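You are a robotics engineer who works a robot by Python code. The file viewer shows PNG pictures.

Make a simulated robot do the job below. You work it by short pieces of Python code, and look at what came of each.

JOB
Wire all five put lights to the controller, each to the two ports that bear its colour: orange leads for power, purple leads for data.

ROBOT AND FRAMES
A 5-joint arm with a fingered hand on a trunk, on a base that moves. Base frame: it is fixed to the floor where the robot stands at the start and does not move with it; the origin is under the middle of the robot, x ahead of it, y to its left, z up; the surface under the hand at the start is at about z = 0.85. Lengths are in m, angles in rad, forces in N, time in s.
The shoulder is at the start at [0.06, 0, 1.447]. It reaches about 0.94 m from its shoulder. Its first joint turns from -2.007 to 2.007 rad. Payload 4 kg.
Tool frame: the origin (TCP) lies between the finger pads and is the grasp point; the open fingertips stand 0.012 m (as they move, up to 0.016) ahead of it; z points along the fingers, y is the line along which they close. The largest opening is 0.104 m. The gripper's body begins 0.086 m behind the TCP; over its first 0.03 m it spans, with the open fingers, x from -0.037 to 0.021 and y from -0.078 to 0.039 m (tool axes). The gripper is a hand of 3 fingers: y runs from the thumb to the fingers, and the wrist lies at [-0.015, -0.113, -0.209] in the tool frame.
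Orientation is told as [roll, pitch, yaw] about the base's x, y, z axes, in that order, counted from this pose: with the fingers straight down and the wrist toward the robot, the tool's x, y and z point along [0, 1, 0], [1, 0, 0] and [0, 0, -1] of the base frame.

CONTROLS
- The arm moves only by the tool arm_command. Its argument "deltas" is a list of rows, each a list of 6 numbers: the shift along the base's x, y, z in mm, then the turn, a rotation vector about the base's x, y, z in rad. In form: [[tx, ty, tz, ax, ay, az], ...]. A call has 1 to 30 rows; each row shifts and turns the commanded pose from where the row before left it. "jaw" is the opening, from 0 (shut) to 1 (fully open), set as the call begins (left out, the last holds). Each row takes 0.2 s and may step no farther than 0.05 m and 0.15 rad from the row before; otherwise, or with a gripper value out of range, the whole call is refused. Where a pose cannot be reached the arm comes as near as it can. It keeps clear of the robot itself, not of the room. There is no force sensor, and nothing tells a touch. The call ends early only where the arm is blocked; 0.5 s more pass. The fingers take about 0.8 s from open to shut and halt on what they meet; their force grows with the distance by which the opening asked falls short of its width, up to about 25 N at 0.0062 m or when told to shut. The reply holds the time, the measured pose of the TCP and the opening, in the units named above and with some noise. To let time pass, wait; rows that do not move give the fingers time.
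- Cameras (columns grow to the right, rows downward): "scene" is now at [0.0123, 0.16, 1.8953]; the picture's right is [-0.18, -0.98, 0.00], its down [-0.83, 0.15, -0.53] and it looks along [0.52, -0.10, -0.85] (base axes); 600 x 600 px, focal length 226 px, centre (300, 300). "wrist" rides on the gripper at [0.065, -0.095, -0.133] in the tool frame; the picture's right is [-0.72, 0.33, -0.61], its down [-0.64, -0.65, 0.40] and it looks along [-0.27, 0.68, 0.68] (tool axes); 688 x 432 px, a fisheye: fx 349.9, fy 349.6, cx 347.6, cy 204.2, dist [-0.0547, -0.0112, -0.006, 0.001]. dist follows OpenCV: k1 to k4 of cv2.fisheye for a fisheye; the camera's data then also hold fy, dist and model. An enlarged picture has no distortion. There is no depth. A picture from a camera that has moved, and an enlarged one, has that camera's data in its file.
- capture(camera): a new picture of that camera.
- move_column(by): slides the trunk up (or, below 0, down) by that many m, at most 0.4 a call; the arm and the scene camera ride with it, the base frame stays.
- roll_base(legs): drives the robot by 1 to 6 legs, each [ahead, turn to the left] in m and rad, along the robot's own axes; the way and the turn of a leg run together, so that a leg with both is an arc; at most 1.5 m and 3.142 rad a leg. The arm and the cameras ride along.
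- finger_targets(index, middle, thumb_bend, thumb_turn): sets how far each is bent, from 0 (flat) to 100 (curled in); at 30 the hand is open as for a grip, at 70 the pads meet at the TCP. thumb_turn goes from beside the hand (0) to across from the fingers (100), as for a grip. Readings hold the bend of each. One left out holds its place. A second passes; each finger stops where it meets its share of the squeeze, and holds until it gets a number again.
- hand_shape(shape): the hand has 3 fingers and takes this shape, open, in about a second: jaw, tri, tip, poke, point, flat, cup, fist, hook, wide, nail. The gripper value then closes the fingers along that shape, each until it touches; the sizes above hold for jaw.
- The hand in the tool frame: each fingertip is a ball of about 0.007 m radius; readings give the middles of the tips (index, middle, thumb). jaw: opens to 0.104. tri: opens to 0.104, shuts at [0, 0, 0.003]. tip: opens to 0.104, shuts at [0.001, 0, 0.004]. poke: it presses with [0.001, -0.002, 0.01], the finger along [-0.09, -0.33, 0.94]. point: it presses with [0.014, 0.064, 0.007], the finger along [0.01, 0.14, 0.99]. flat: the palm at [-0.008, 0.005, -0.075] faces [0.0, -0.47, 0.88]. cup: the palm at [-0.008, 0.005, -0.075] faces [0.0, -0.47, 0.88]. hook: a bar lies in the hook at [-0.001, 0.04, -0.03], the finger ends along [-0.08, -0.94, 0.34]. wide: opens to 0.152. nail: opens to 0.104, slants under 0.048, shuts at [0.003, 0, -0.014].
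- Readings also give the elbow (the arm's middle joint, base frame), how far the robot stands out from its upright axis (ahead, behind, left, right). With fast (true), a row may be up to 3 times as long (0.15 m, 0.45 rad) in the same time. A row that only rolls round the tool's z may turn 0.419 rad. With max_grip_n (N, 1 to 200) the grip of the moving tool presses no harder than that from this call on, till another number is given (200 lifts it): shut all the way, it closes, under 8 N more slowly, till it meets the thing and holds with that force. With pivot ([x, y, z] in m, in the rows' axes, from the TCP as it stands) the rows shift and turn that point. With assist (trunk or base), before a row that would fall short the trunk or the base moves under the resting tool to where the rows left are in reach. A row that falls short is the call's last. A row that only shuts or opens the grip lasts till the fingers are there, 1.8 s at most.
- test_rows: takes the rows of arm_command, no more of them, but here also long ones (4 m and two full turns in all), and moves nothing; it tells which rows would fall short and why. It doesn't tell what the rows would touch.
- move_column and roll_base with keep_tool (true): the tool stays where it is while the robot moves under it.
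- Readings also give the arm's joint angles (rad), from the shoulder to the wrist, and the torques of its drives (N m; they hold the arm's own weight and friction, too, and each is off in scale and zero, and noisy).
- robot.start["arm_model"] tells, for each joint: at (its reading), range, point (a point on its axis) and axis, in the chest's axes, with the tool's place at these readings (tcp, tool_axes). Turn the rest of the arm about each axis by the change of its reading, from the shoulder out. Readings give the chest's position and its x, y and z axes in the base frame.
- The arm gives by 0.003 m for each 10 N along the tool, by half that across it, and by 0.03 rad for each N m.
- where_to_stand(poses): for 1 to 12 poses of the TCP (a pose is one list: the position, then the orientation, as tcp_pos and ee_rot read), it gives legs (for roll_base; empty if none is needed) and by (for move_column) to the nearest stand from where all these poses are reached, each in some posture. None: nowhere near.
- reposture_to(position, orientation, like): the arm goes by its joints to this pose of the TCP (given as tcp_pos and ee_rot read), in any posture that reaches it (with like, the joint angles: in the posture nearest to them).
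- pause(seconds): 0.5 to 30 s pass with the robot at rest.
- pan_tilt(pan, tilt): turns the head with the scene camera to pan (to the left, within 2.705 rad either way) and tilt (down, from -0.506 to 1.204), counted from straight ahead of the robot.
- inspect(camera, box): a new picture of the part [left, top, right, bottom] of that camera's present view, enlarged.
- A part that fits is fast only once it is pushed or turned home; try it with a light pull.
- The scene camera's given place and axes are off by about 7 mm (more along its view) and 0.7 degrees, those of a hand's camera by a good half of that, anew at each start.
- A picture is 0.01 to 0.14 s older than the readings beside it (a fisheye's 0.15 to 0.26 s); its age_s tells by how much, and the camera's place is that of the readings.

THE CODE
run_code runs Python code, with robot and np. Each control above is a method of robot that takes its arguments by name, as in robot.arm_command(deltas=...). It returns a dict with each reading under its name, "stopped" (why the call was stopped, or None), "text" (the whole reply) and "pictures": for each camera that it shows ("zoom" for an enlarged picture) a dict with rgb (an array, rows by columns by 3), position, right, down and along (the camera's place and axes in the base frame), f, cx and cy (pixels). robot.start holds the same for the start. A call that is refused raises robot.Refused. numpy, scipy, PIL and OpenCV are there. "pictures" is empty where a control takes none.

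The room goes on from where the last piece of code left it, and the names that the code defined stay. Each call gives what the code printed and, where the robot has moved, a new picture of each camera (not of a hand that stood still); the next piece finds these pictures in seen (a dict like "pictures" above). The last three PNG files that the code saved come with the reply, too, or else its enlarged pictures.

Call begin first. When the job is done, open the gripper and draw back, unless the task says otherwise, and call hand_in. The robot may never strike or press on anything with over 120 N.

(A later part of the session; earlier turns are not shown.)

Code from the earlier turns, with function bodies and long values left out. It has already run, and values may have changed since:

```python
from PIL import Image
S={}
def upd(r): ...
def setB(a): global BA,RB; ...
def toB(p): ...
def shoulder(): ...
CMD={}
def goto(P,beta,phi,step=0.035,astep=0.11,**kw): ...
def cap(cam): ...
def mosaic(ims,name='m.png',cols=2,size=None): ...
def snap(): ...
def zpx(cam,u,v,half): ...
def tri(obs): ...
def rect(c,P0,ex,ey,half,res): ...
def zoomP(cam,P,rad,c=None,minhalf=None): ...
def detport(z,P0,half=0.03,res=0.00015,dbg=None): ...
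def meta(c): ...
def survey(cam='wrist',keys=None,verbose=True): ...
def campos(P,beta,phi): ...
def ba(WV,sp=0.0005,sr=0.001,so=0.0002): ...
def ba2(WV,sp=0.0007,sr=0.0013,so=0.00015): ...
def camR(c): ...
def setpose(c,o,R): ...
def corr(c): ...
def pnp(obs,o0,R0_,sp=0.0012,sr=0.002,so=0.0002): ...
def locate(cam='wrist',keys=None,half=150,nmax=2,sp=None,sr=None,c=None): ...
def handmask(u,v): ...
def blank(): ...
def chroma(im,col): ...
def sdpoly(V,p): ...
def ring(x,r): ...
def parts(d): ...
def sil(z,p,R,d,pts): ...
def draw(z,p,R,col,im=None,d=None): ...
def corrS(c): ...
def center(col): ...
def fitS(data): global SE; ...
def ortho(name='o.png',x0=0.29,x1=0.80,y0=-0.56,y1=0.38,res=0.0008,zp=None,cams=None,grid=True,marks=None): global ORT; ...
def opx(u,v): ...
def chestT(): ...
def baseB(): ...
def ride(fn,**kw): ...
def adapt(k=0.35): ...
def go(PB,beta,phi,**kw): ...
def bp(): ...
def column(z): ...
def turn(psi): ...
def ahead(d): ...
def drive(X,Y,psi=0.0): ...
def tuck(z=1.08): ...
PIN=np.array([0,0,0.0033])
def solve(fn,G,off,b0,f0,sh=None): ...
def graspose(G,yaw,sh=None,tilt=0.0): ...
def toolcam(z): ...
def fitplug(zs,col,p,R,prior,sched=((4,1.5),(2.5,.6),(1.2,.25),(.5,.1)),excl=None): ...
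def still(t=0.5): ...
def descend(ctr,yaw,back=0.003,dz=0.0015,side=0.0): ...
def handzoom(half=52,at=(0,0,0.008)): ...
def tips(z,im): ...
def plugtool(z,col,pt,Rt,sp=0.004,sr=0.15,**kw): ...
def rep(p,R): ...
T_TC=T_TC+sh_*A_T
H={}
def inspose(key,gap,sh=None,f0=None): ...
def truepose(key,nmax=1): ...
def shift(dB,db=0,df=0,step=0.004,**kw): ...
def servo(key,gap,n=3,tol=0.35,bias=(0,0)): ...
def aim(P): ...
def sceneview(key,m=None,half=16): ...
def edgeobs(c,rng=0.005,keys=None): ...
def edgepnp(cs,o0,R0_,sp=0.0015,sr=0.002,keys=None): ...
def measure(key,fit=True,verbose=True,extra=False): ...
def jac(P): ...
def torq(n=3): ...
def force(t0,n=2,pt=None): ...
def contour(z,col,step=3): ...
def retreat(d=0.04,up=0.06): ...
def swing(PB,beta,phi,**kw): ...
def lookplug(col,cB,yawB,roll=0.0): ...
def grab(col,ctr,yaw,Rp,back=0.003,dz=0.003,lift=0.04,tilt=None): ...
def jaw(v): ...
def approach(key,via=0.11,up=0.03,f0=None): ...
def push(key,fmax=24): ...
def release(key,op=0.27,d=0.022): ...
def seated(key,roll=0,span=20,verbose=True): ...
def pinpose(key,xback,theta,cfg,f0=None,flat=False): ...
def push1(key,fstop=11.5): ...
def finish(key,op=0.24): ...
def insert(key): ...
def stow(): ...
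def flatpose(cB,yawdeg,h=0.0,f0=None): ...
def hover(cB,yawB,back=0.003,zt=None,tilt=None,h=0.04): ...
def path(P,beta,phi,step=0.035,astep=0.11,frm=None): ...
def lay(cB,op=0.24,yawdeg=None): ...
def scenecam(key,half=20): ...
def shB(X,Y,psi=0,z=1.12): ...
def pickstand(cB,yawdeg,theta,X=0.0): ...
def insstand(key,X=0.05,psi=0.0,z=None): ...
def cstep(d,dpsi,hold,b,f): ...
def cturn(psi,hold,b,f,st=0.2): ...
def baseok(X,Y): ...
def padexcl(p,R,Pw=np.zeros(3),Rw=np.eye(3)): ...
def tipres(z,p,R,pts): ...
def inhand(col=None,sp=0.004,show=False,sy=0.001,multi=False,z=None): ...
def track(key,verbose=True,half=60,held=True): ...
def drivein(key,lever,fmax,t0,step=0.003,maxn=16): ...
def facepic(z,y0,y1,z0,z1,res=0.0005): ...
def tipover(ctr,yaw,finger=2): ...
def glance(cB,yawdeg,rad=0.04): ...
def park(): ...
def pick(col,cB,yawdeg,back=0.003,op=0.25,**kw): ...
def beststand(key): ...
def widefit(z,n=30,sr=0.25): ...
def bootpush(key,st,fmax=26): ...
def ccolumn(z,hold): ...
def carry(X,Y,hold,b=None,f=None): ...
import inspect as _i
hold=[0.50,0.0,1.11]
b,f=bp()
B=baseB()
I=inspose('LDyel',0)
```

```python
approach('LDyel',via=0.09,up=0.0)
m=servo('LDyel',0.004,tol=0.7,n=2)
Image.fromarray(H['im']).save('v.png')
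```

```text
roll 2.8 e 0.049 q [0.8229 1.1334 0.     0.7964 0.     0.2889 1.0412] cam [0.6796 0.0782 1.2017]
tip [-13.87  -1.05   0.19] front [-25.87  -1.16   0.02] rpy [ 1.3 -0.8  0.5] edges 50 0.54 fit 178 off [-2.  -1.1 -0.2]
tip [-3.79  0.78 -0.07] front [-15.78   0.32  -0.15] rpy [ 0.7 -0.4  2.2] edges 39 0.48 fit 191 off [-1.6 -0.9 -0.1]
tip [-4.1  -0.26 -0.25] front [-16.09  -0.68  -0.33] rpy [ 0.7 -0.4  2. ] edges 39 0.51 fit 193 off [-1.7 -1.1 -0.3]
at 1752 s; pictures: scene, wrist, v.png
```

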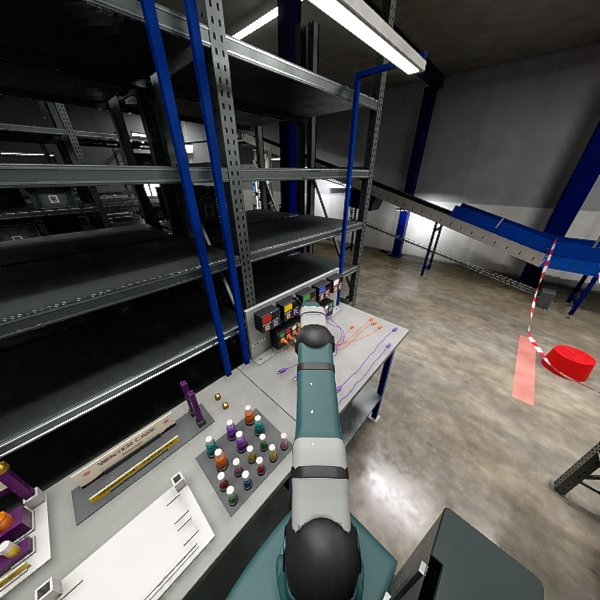

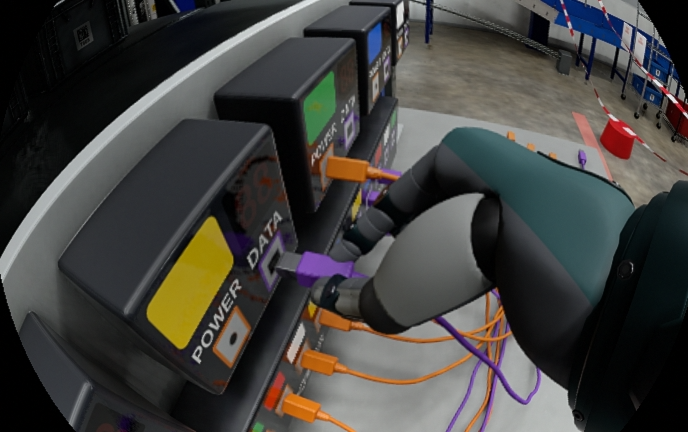

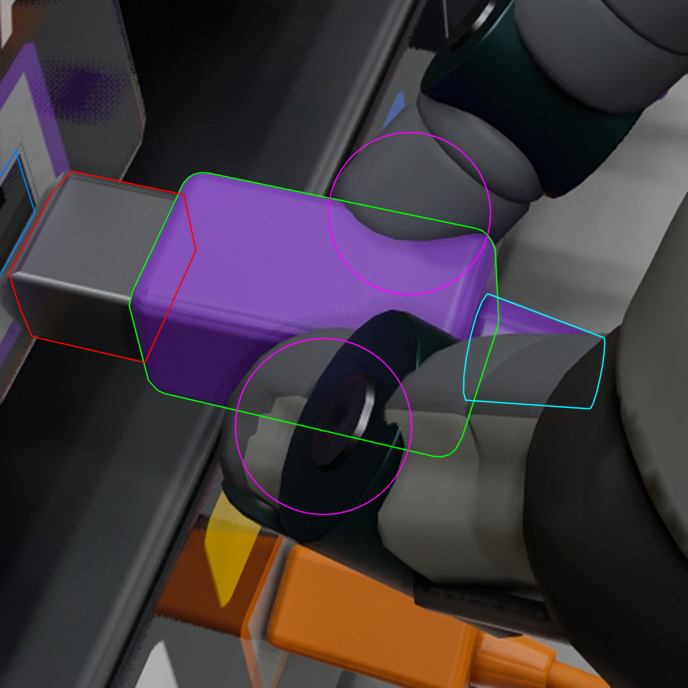

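```python
shift([0.0015,0,0]);ok=insert('LDyel');print(ok)
```

```text
1.5 [ 0.9 -0.6 -0.4] | 3.0 [ 0.8 -0.5  0.1] | 4.5 [ 1.6 -0.5  0.1] | 6.0 [ 3.5 -0.4 -0.3] | 
tip [1.91 0.13 0.16] front [-10.08  -0.52   0.26] rpy [0.3 0.5 3.1] edges 38 0.49 fit 193 off [-2.7 -1.3  0.4]
2.5 [0. 0.] F [ 4.8  0.5 -0. ]   x -8.79 rpy [0.6 1.8 3.2] n 164
2.5 [ 0.9 -0.5] F [ 5.2  0.3 -0.4]   x -6.16 rpy [ 0.4 -0.3  3. ] n 162
2.5 [0.9 0. ] F [ 9.   0.6 -0.9]   x -5.64 rpy [ 0.7 -0.   2.2] n 163
2.5 [0.6 0. ] F [11.1  1.4 -0.7]   x -4.8 rpy [0.7 0.1 2. ] n 156
2.5 [ 0.6 -0. ] F [12.7  1.6 -0.7]   x -4.02 rpy [0.6 0.3 2.5] n 154
1.2 [ 0.7 -0. ] F [ 9.9  1.8 -0.2]   x -0.4 rpy [ 1.7  1.2 -0.6] n 146
2.5 [-0.  -0.3] F [12.   2.3 -0.1]   x -0.04 rpy [ 1.7  0.8 -0.2] n 147
pull [-3.1  2.8 -1.6]   x -0.23 rpy [ 2.  -0.1 -1.6] n 154
LDyel SEAT front [-0.33  0.34  0.1 ] rpy [ 1.9 -0.5 -1. ] n 251 0.02 edges 47
True
at 1783 s; pictures: scene, wrist, m.png
```

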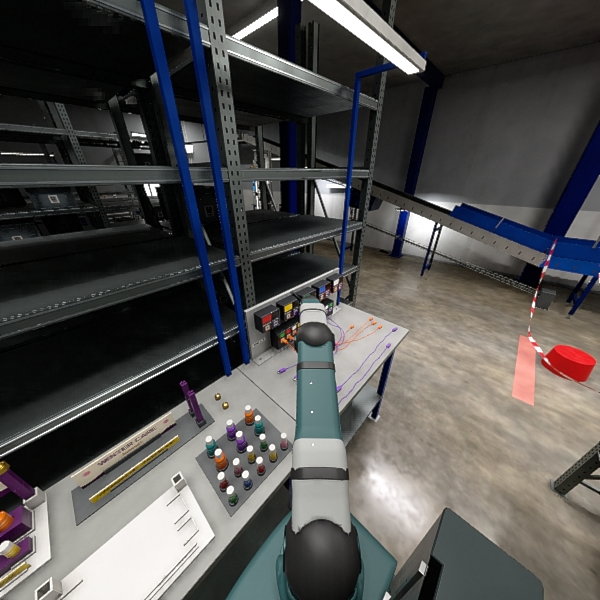

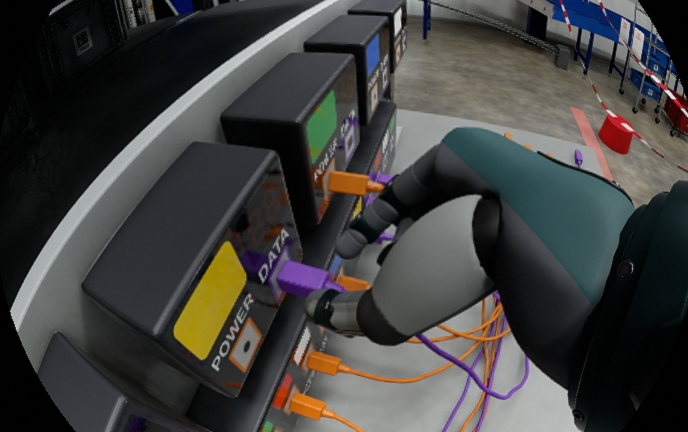

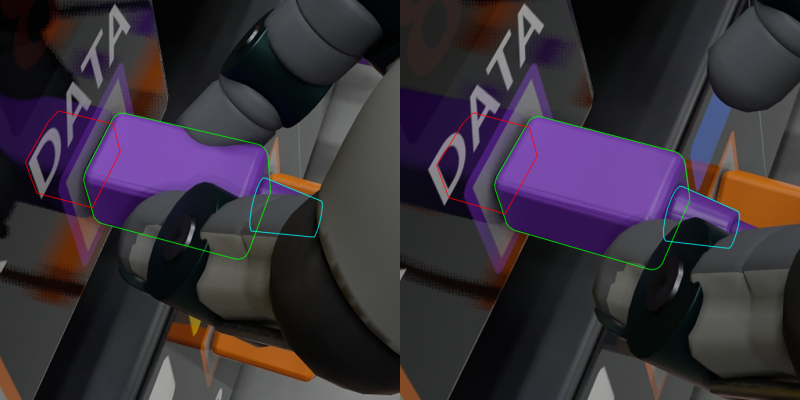

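```python
retreat(0.04,0.03);stow()
print(pickstand([0.646,0.185],75,48,0.05))
```

```text
stand 0.05 -0.19 theta 48.8 cfg 1 q [-0.5458  1.0334  0.      1.7998  0.     -0.6734  1.1284] camz 1.005
(np.float64(-0.18999999999999928), {'P': array([0.5366, 0.3999, 0.8614]), 'R': array([[-0.0328,  0.9931, -0.113 ],
       [ 0.6589,  0.1065,  0.7446],
       [ 0.7515, -0.05  , -0.6579]]), 'b': np.float64(0.5889235434874661), 'f': np.float64(1.128381763366458), 'e': np.float64(1.131580940061383e-12), 'theta': np.float64(48.800383104864274), 'cfg': 1, 'q': array([-0.5447,  0.8795,  0.    ,  1.8745,  0.    , -0.5942,  1.1284])})
at 1789 s; pictures: scene, wrist
```

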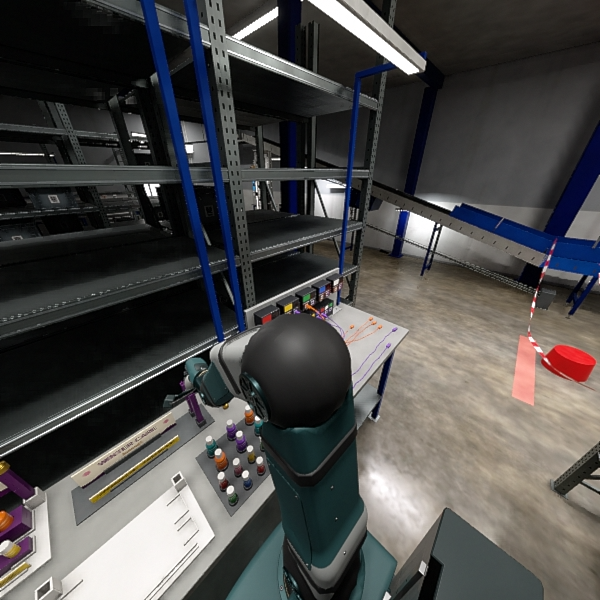

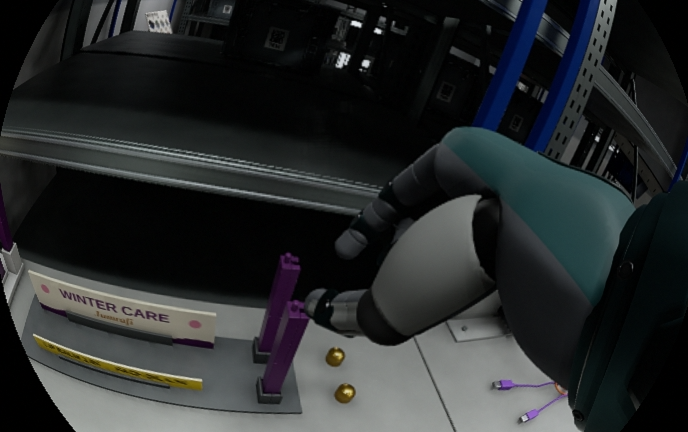

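```python
p=toB(CMD['p']);print(p)
go([p[0]-0.04,p[1],1.2],*bp(),step=0.02)
drive(0.05,-0.19,0.0);stow();column(1.07);park();ortho()
```

```text
[0.612  0.5861 1.1309]
base [ 0.0498 -0.1821  0.0043] [0.1136, -0.1531, 0.376] [0.1121, -0.1519, 1.1776]
at 1816 s; pictures: scene, wrist, o.png
```

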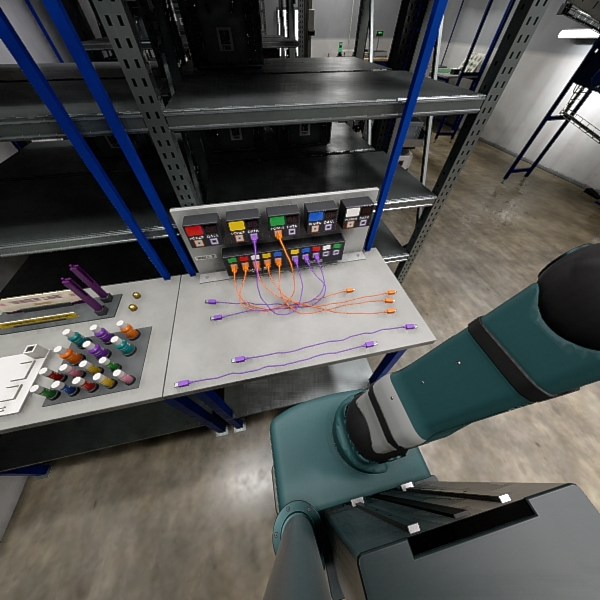

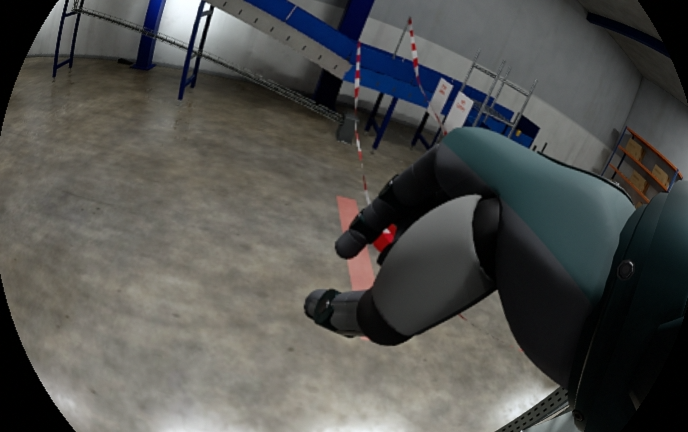

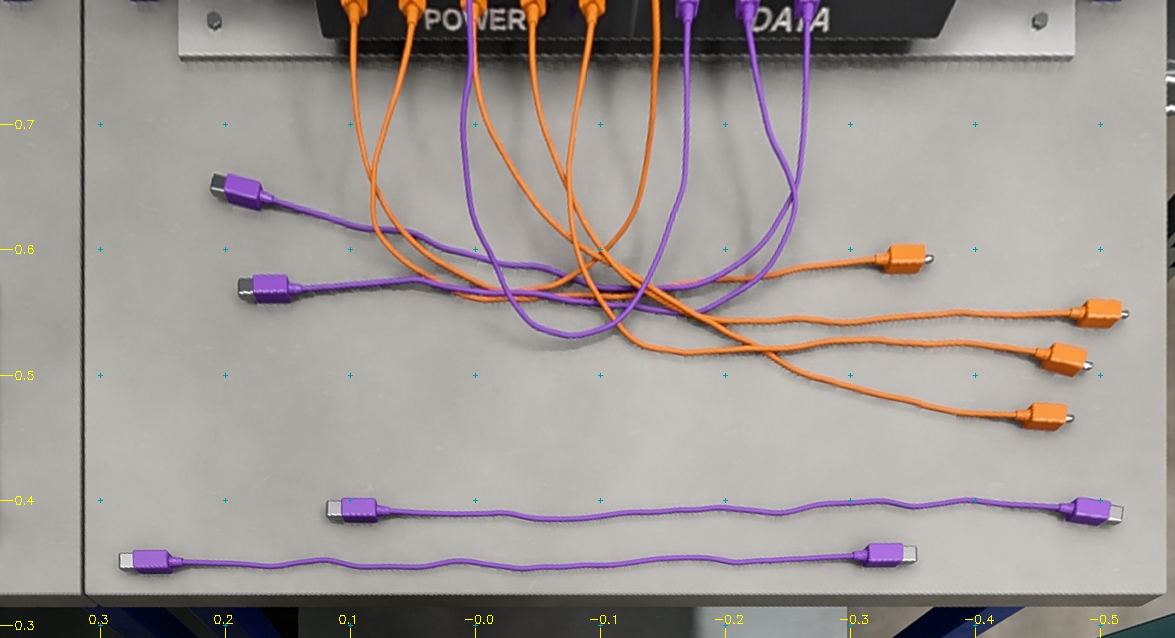

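```python
print(opx(243,191))
pick('D',[0.647,0.186],76,back=0.003,op=0.23)
mosaic([H['look'],H['im']],cols=2,size=500)
```

```text
[0.6472 0.1856]
grasp theta 45.5 cfg 1 q [-0.5338  0.7373  0.      1.9102  0.     -0.4468  1.0794] cam z 1.009
plug [0.644  0.1862 0.8579] yaw 76.0 tilt [ 0.6 -1.1] 255 0.049
down to -0.0005 F [  3.1 -14.3  13.6]
expected [10.1825 -0.2861 17.1157]
[ 9.9427 -1.3684 17.8817] n 183 0.045 width 0.0077
held: theta 46.1 skew -1.2 roll -2.8 pinch in plug frame [-17.2989  -0.2054   2.9881]
at 1839 s; pictures: scene, wrist, m.png
```

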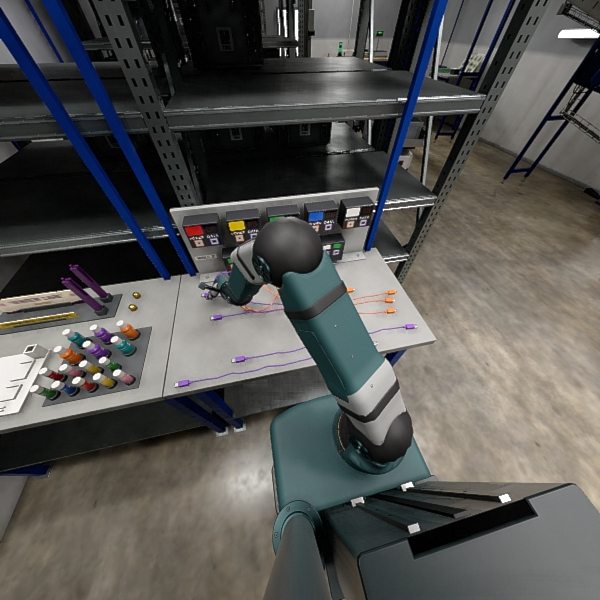

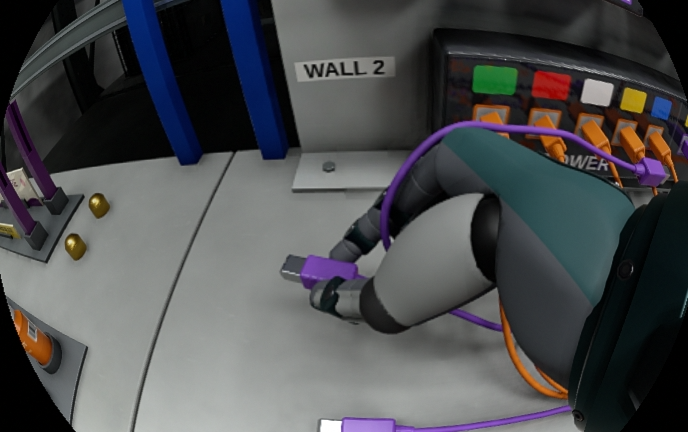

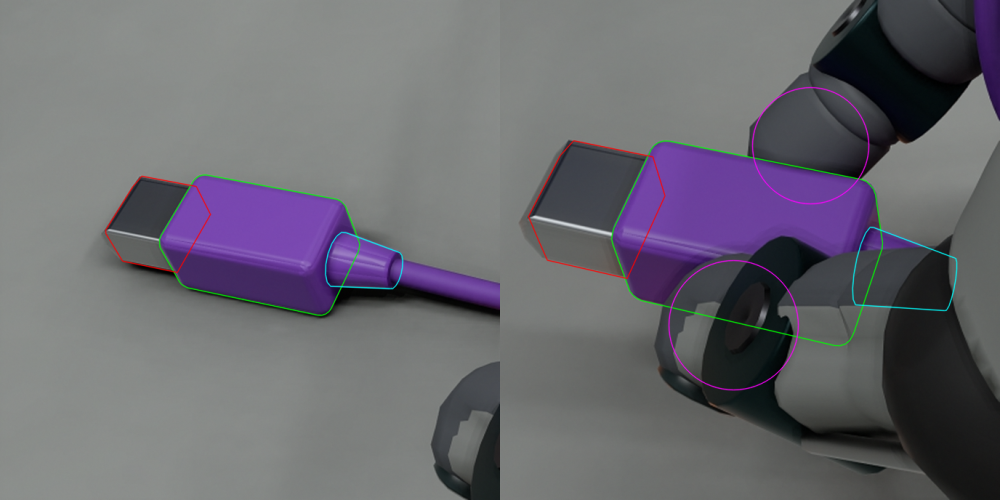

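```python
a=robot.inspect(camera='wrist',box=[480,0,688,230])['pictures']['zoom']['rgb'];Image.fromarray(a).save('a.png')
a=robot.inspect(camera='wrist',box=[330,80,600,380])['pictures']['zoom']['rgb'];Image.fromarray(a).save('b.png')
a=robot.inspect(camera='scene',box=[180,200,330,350])['pictures']['zoom']['rgb'];Image.fromarray(a).save('c.png')
print(toB(CMD['p']),bp(),toB(CMD['p']+CMD['R']@T_TC))
```

```text
[0.6432 0.1809 0.9027] (np.float64(0.627589356662114), np.float64(1.081699198127825)) [0.5448 0.1536 1.0496]
at 1839 s; pictures: a.png, b.png, c.png
```

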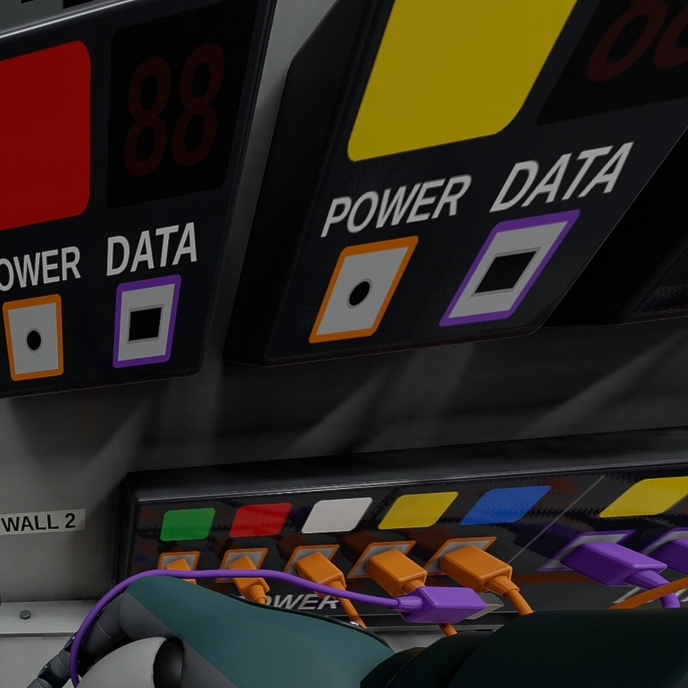

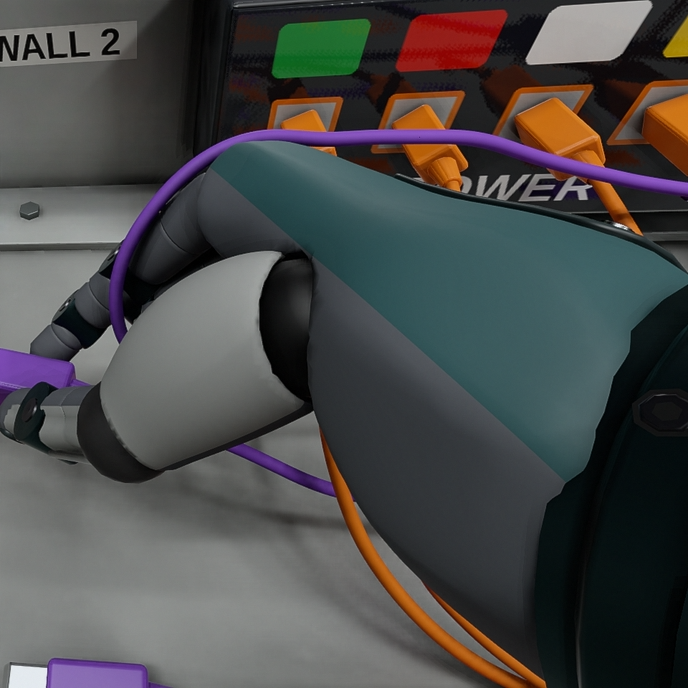

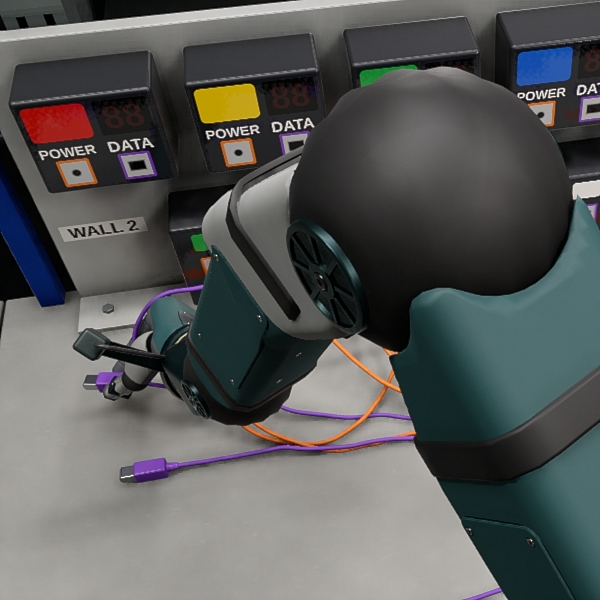

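```python
b,f=bp();t0=torq(3)
for dz in (0.02,0.012,0.005,0.002):
    goto(CMD['p']-[0,0,dz],b,f,step=0.007);F=force(t0,1,PIN);print(toB(CMD['p']),F.round(1))
    if F[2]<-1.2:break
jaw(0.25);still()
goto(CMD['p']+[0,0,0.03],b,f,step=0.008);still();print(force(t0,1,PIN).round(1))
a=robot.inspect(camera='scene',box=[180,200,330,350])['pictures']['zoom']['rgb'];Image.fromarray(a).save('c.png')
```

```text
[0.6432 0.1809 0.8827] [-2.  -1.4  1.8]
[0.6432 0.1809 0.8707] [-3.6 -2.1  2.5]
[0.6432 0.1809 0.8657] [-3.3 -1.6  2.2]
[0.6432 0.1809 0.8637] [-2.7 -0.6  1.7]
[-1.4 -1.4  1.1]
at 1850 s; pictures: scene, wrist, c.png
```

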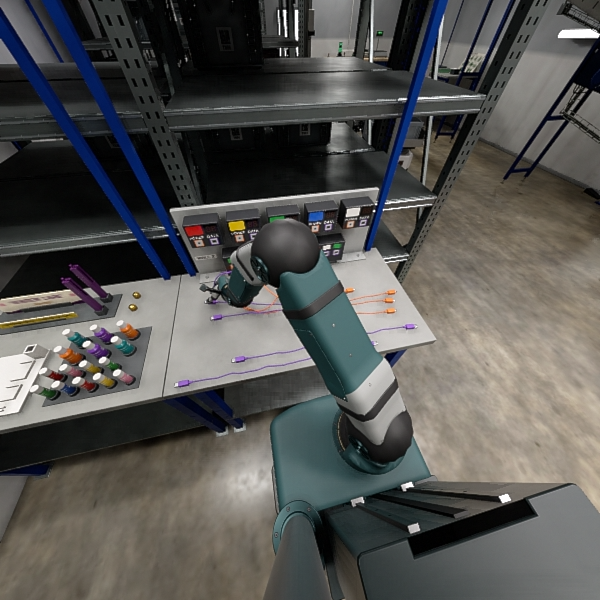

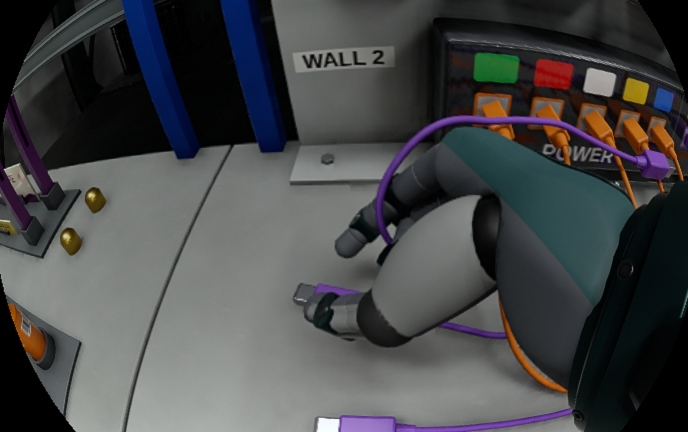

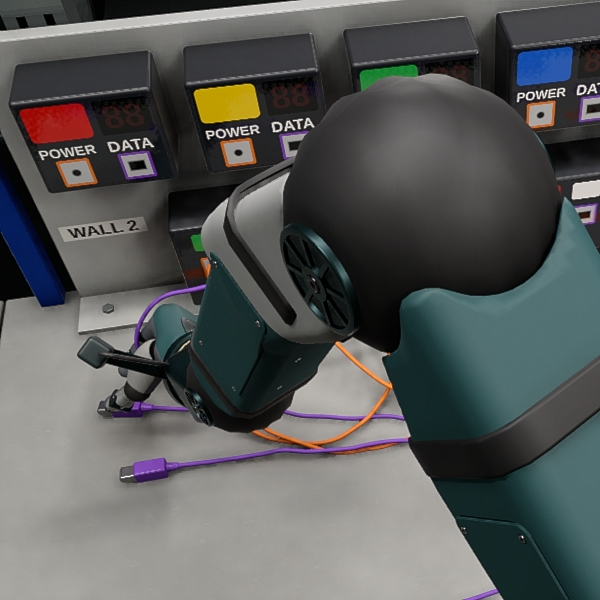

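```python
b,f=bp();ims=[]
for k in range(4):
    shift([-0.025,-0.008,0.003]);still();F=force(t0,1,PIN);print(toB(CMD['p']),F.round(1));ims.append(cap('wrist')['rgb'])
    if np.linalg.norm(F)>6:break
Image.fromarray(np.vstack([np.hstack(ims[:2]),np.hstack(ims[-2:])])).save('m.png')
a=robot.inspect(camera='scene',box=[180,220,330,370])['pictures']['zoom']['rgb'];Image.fromarray(a).save('c.png')
```

```text
[0.6183 0.1728 0.8967] [-0.2 -0.2 -0.4]
[0.5934 0.1648 0.8996] [ 3.6  1.8 -3.6]
[0.5686 0.1568 0.9025] [ 4.3  2.6 -4.6]
at 1858 s; pictures: scene, wrist, m.png, c.png
```

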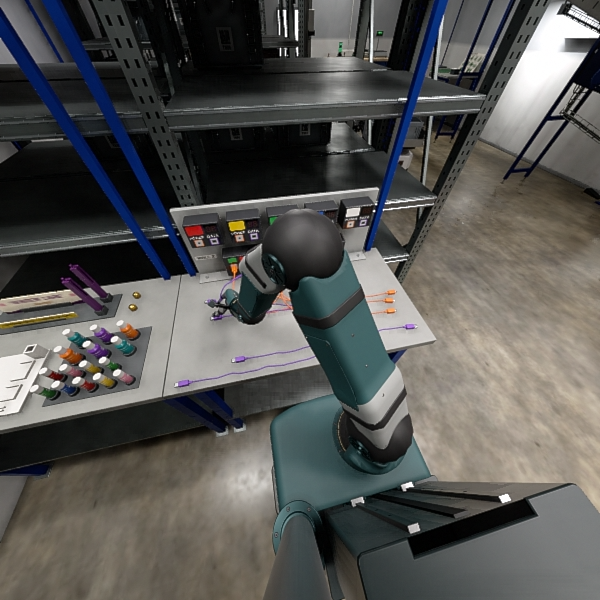

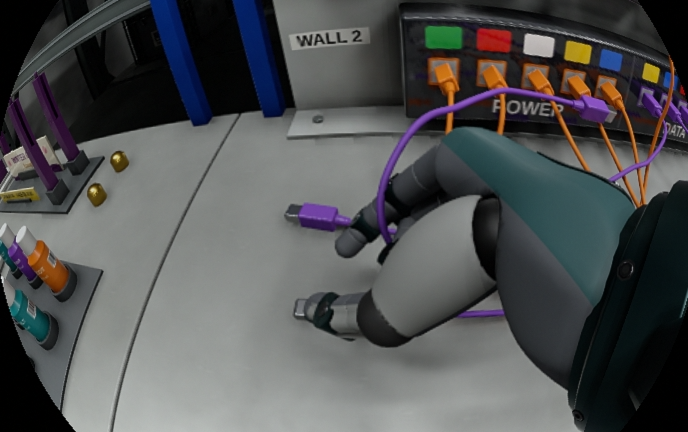

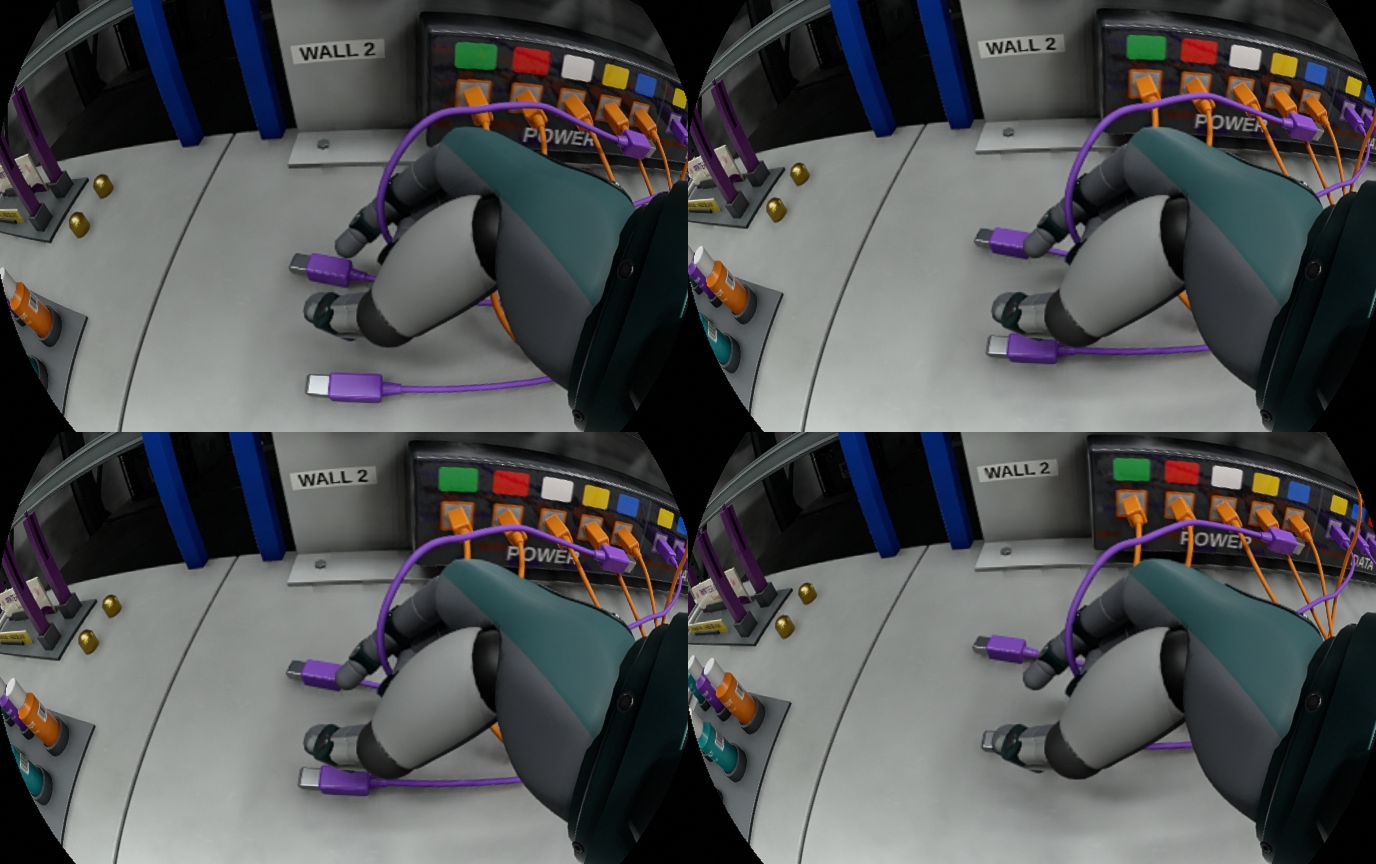

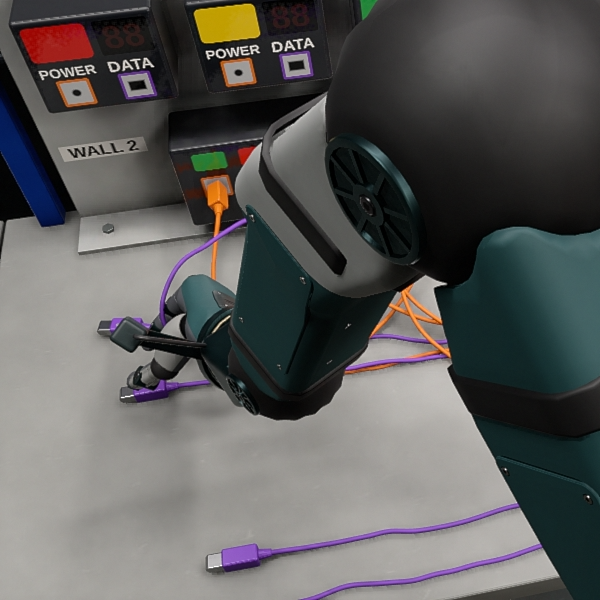

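```python
a=robot.inspect(camera='wrist',box=[335,175,445,285])['pictures']['zoom']['rgb']
Image.fromarray(np.clip((a/255.)**0.6*255,0,255).astype(np.uint8)).save('a.png')
print({k:v for k,v in S.items() if k not in('text','pictures')})
print(RB.T@CMD['R'])
```

```text
{'stopped': None, 'clock': 1857.9, 'tcp_pos': [0.4754, 0.3508, 0.9016], 'ee_rot': [0.805, 0.076, 0.139], 'gripper_width': 0.0261, 'shape': 'tip', 'bend': [59.0, 93.0, 59.0, 100.0], 'fingertips': [[0.0001, 0.0209, 0.005], [-0.0079, -0.0033, -0.0466], [0.0002, -0.0213, 0.0032]], 'joint angles': [-0.565, 0.508, 0.0, 2.199, 0.0, -0.496, 1.108], 'joint torques': [-0.68, -14.63, 0.38, -4.05, -0.07, -1.03, 0.01], 'elbow': [0.2879, 0.0313, 1.35], 'trunk travel left (down, up)': [-0.584, 0.406], 'robot x, y, heading': [0.1135, -0.1532, 0.376], 'stands out': [0.563, 0.286, 0.357, 0.326], 'chest position': [0.1138, -0.1514, 1.0717], 'chest axes': [[0.9313, 0.3643, 0.0], [-0.3643, 0.9313, -0.0001], [0.0, 0.0001, 1.0]], 'head pan, tilt': [-0.202, 0.916], 'arm_model': {'at': [-0.60703, 1.17181, 0.0, 2.55935, 0.0, -1.23552, 0.00576], 'range': [[-1.95477, 1.95477], [-0.31416, 2.70526], [0.0, 0.0], [0.03491, 2.56563], [0.0, 0.0], [-2.00713, 2.00713], [-3.00197, 3.00197]], 'point': [[0.06, -0.0002, -0.0999], [0.06, -0.0002, 0.0001], [0.137, 0.0533, 0.0396], [0.3288, 0.1864, 0.0975], [0.3024, 0.1681, -0.0176], [0.1923, 0.0917, -0.2181], [0.2269, 0.1157, -0.274]], 'axis': [[0.0, 0.0002, -1.0], [-0.5704, 0.8214, 0.0001], [0.0, 0.0, 0.0], [-0.5704, 0.8214, 0.0001], [0.0, 0.0, 0.0], [-0.5704, 0.8214, 0.0001], [0.4943, 0.3434, -0.7986]], 'slides': [False, False, False, False, False, False, False], 'tcp': [0.2768, 0.169, -0.4272], 'tool_axes': [[-0.5666, 0.824, 0.0036], [0.824, 0.5666, 0.0001], [-0.002, 0.003, -1.0]]}, 'out of reach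, approached as far as the arm can': 'row 4 (row 4: joint 3 at its end (1 is at the shoulder); short by 0.01 m and 0.0 rad)', "joints allow a turn about the tool's z of": [0.0, 0.0], 'cut short': 'leg 1'}
[[ 0.2126  0.9706  0.1125]
 [ 0.663  -0.2278  0.7131]
 [ 0.7178 -0.077  -0.692 ]]
at 1858 s; pictures: a.png
```

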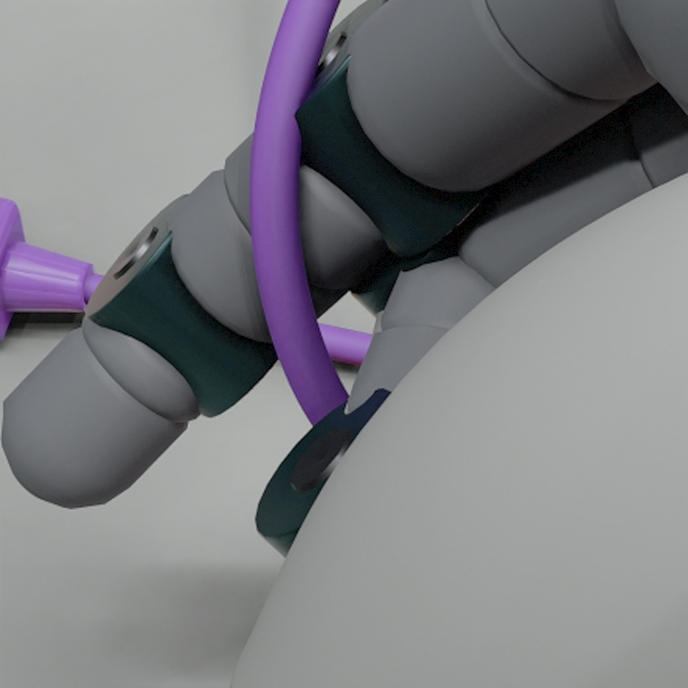

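```python
ims=[]
upd(robot.finger_targets(index=35));still();ims.append(cap('wrist')['rgb'])
b,f=bp()
for k in range(3):
    shift([-0.008,-0.02,0.008]);still();print(toB(CMD['p']),S['joint angles']);ims.append(cap('wrist')['rgb'])
Image.fromarray(np.vstack([np.hstack(ims[:2]),np.hstack(ims[-2:])])).save('m.png')
a=robot.inspect(camera='scene',box=[180,220,330,370])['pictures']['zoom']['rgb'];Image.fromarray(a).save('c.png')
```

```text
[0.5603 0.1368 0.9107] [-0.545, 0.456, 0.0, 2.265, 0.0, -0.517, 1.091]
[0.552  0.1169 0.9188] [-0.518, 0.403, 0.0, 2.334, 0.0, -0.546, 1.066]
[0.5437 0.097  0.9269] [-0.494, 0.351, 0.0, 2.395, 0.0, -0.569, 1.044]
at 1866 s; pictures: scene, wrist, m.png, c.png
```

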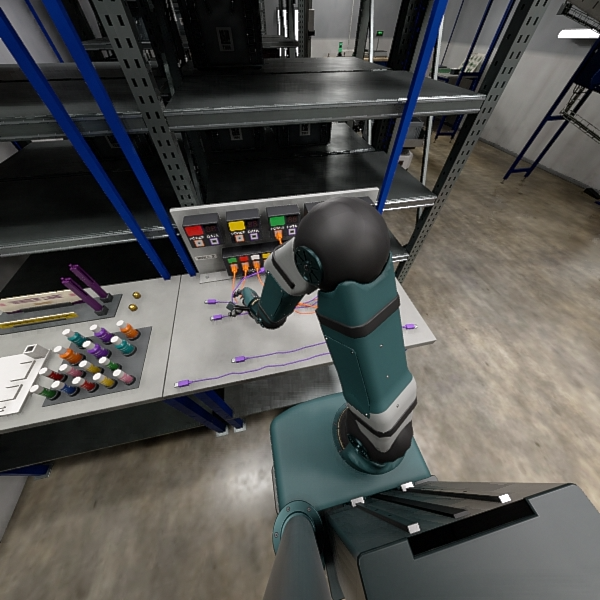

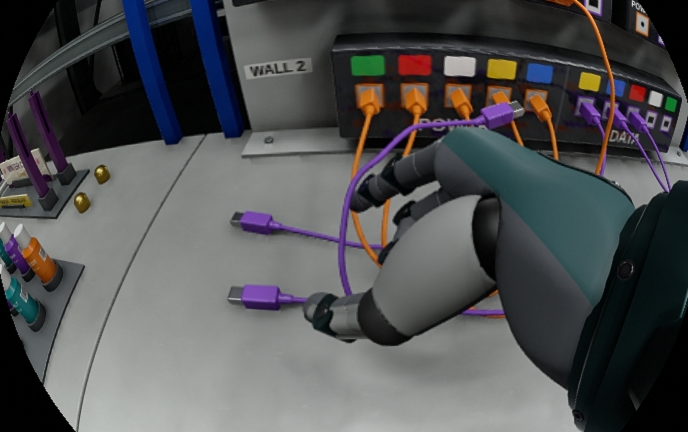

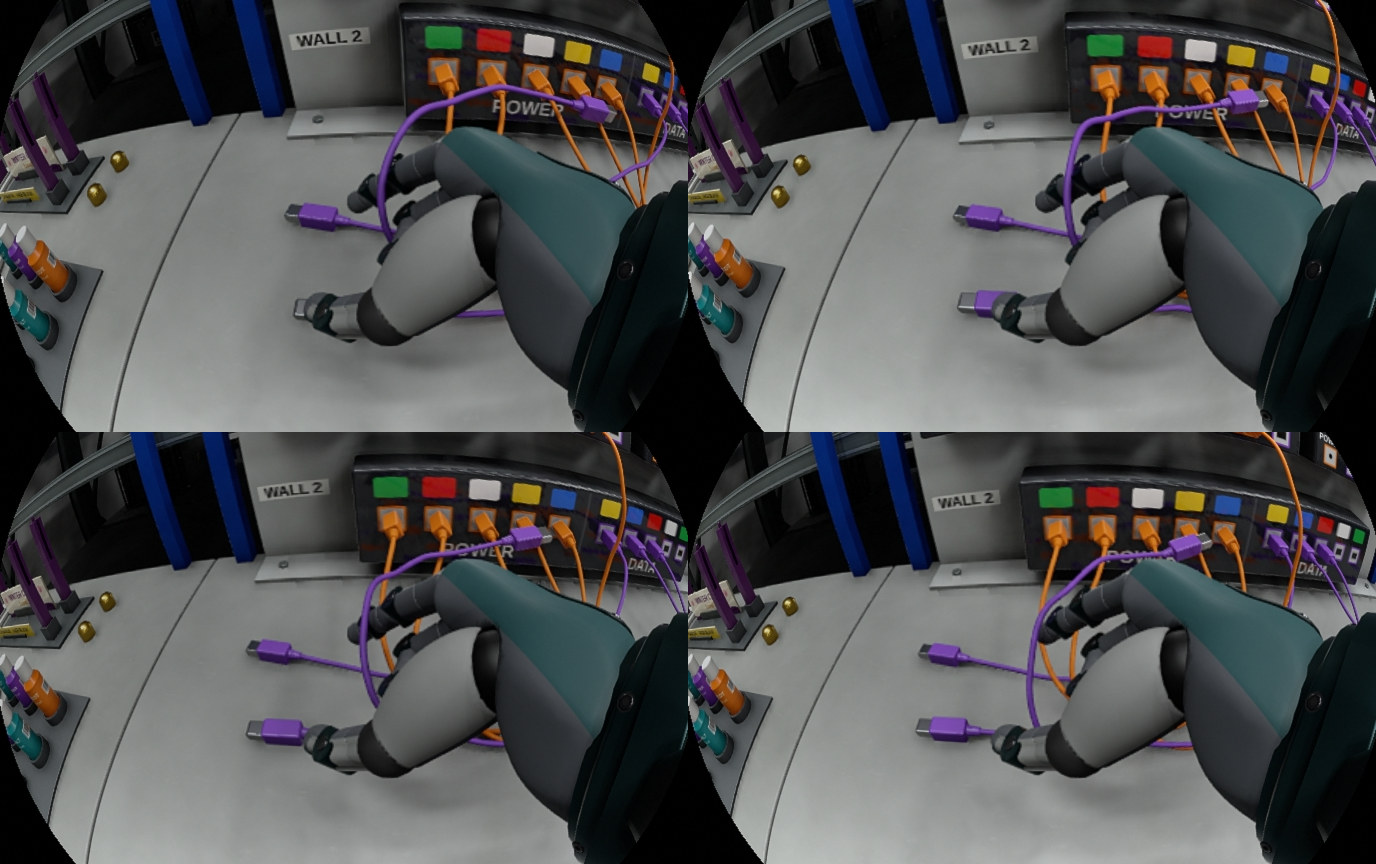

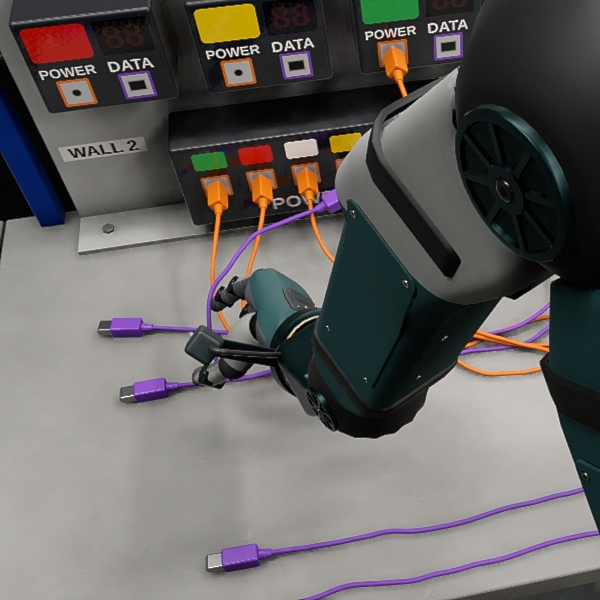

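```python
ims=[]
shift([-0.005,-0.02,0.0]);still();ims.append(cap('wrist')['rgb'])
shift([-0.005,-0.015,0.0]);still();ims.append(cap('wrist')['rgb'])
for k in range(2):
    ride(robot.roll_base,legs=[[-0.03,0]]);still();print(toB(CMD['p']),S['joint angles']);ims.append(cap('wrist')['rgb'])
Image.fromarray(np.vstack([np.hstack(ims[:2]),np.hstack(ims[-2:])])).save('m.png')
a=robot.inspect(camera='scene',box=[180,200,330,350])['pictures']['zoom']['rgb'];Image.fromarray(a).save('c.png')
```

```text
[0.5017 0.0623 0.9259] [-0.443, 0.309, 0.0, 2.489, 0.0, -0.641, 0.995]
[0.4722 0.0617 0.9271] [-0.443, 0.309, 0.0, 2.489, 0.0, -0.641, 0.995]
at 1873 s; pictures: scene, wrist, m.png, c.png
```

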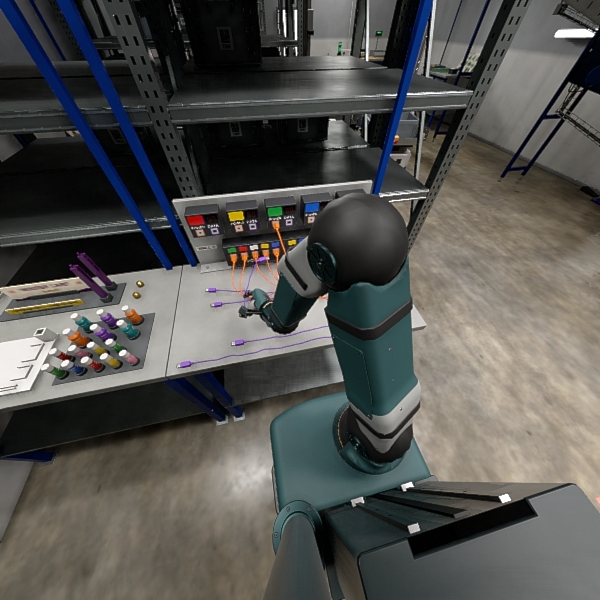

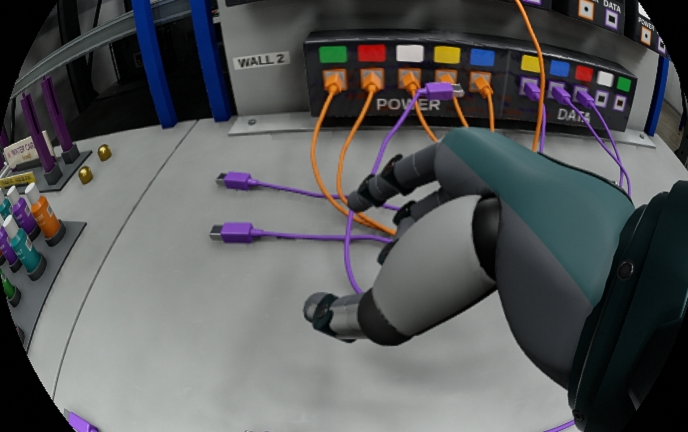

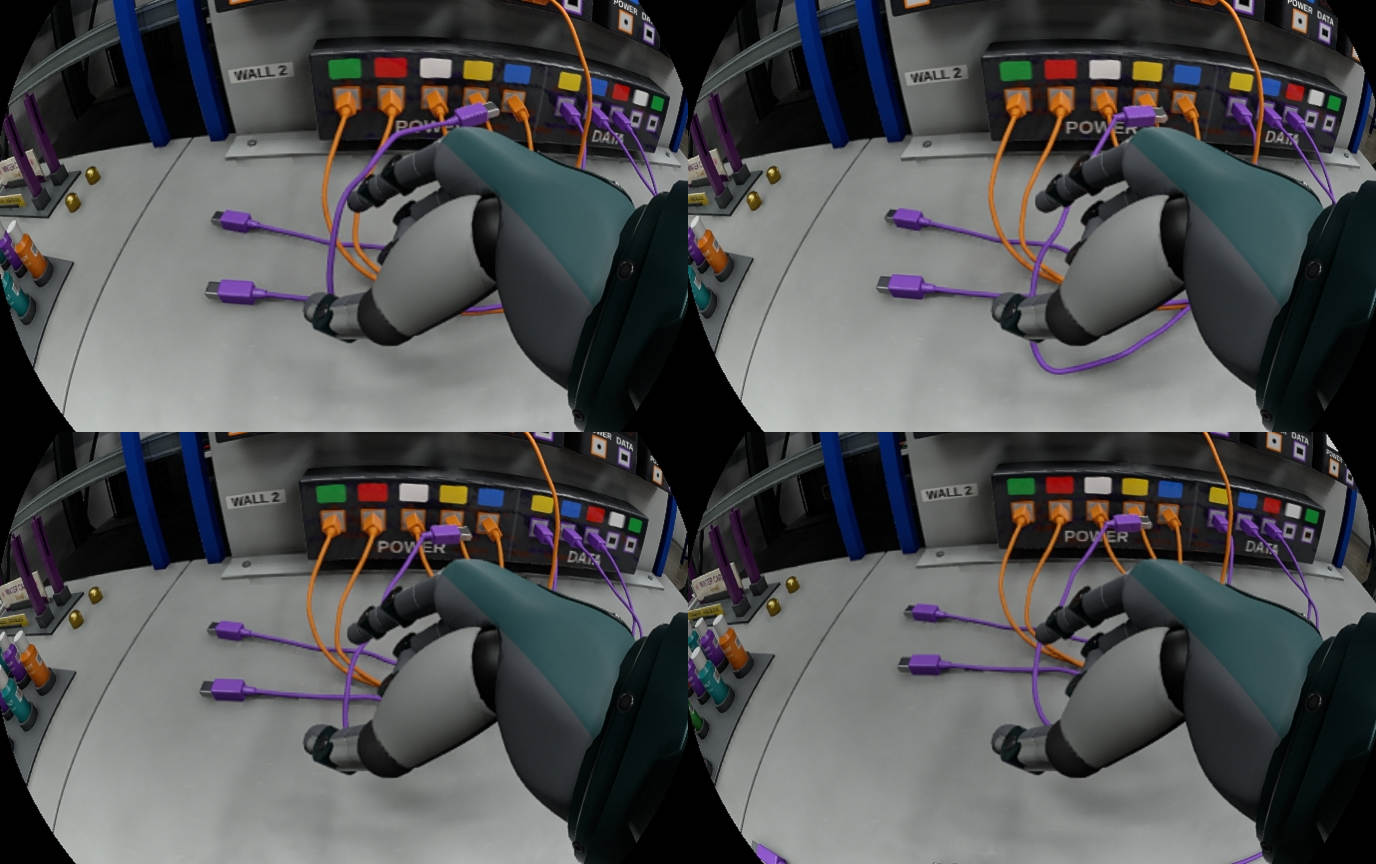

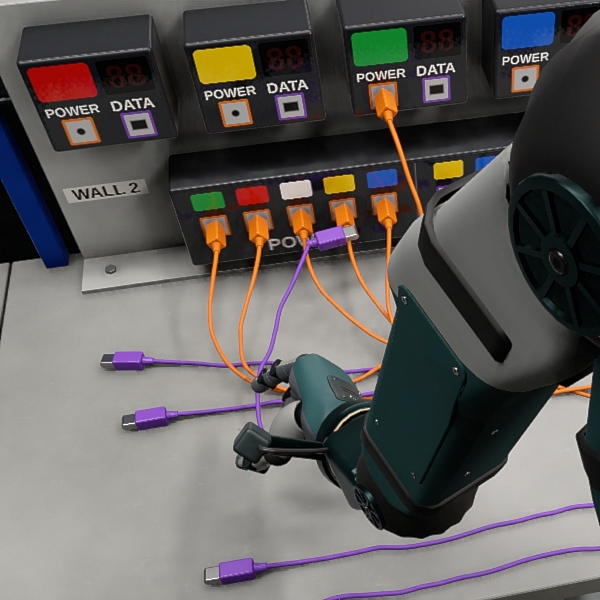

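```python
p=toB(CMD['p']);go([p[0]+0.01,p[1]+0.03,1.0],*bp(),step=0.02);go([p[0]+0.03,p[1]+0.06,1.13],*bp(),step=0.02)
upd(robot.hand_shape(shape='tip'));jaw(0.23);print(S['bend'],S['fingertips'])
park();ortho()
```

```text
[64.0, 93.0, 62.0, 100.0] [[0.001, 0.0161, 0.0029], [-0.0097, -0.0037, -0.0482], [0.0007, -0.0172, 0.0019]]
at 1889 s; pictures: scene, wrist, o.png
```

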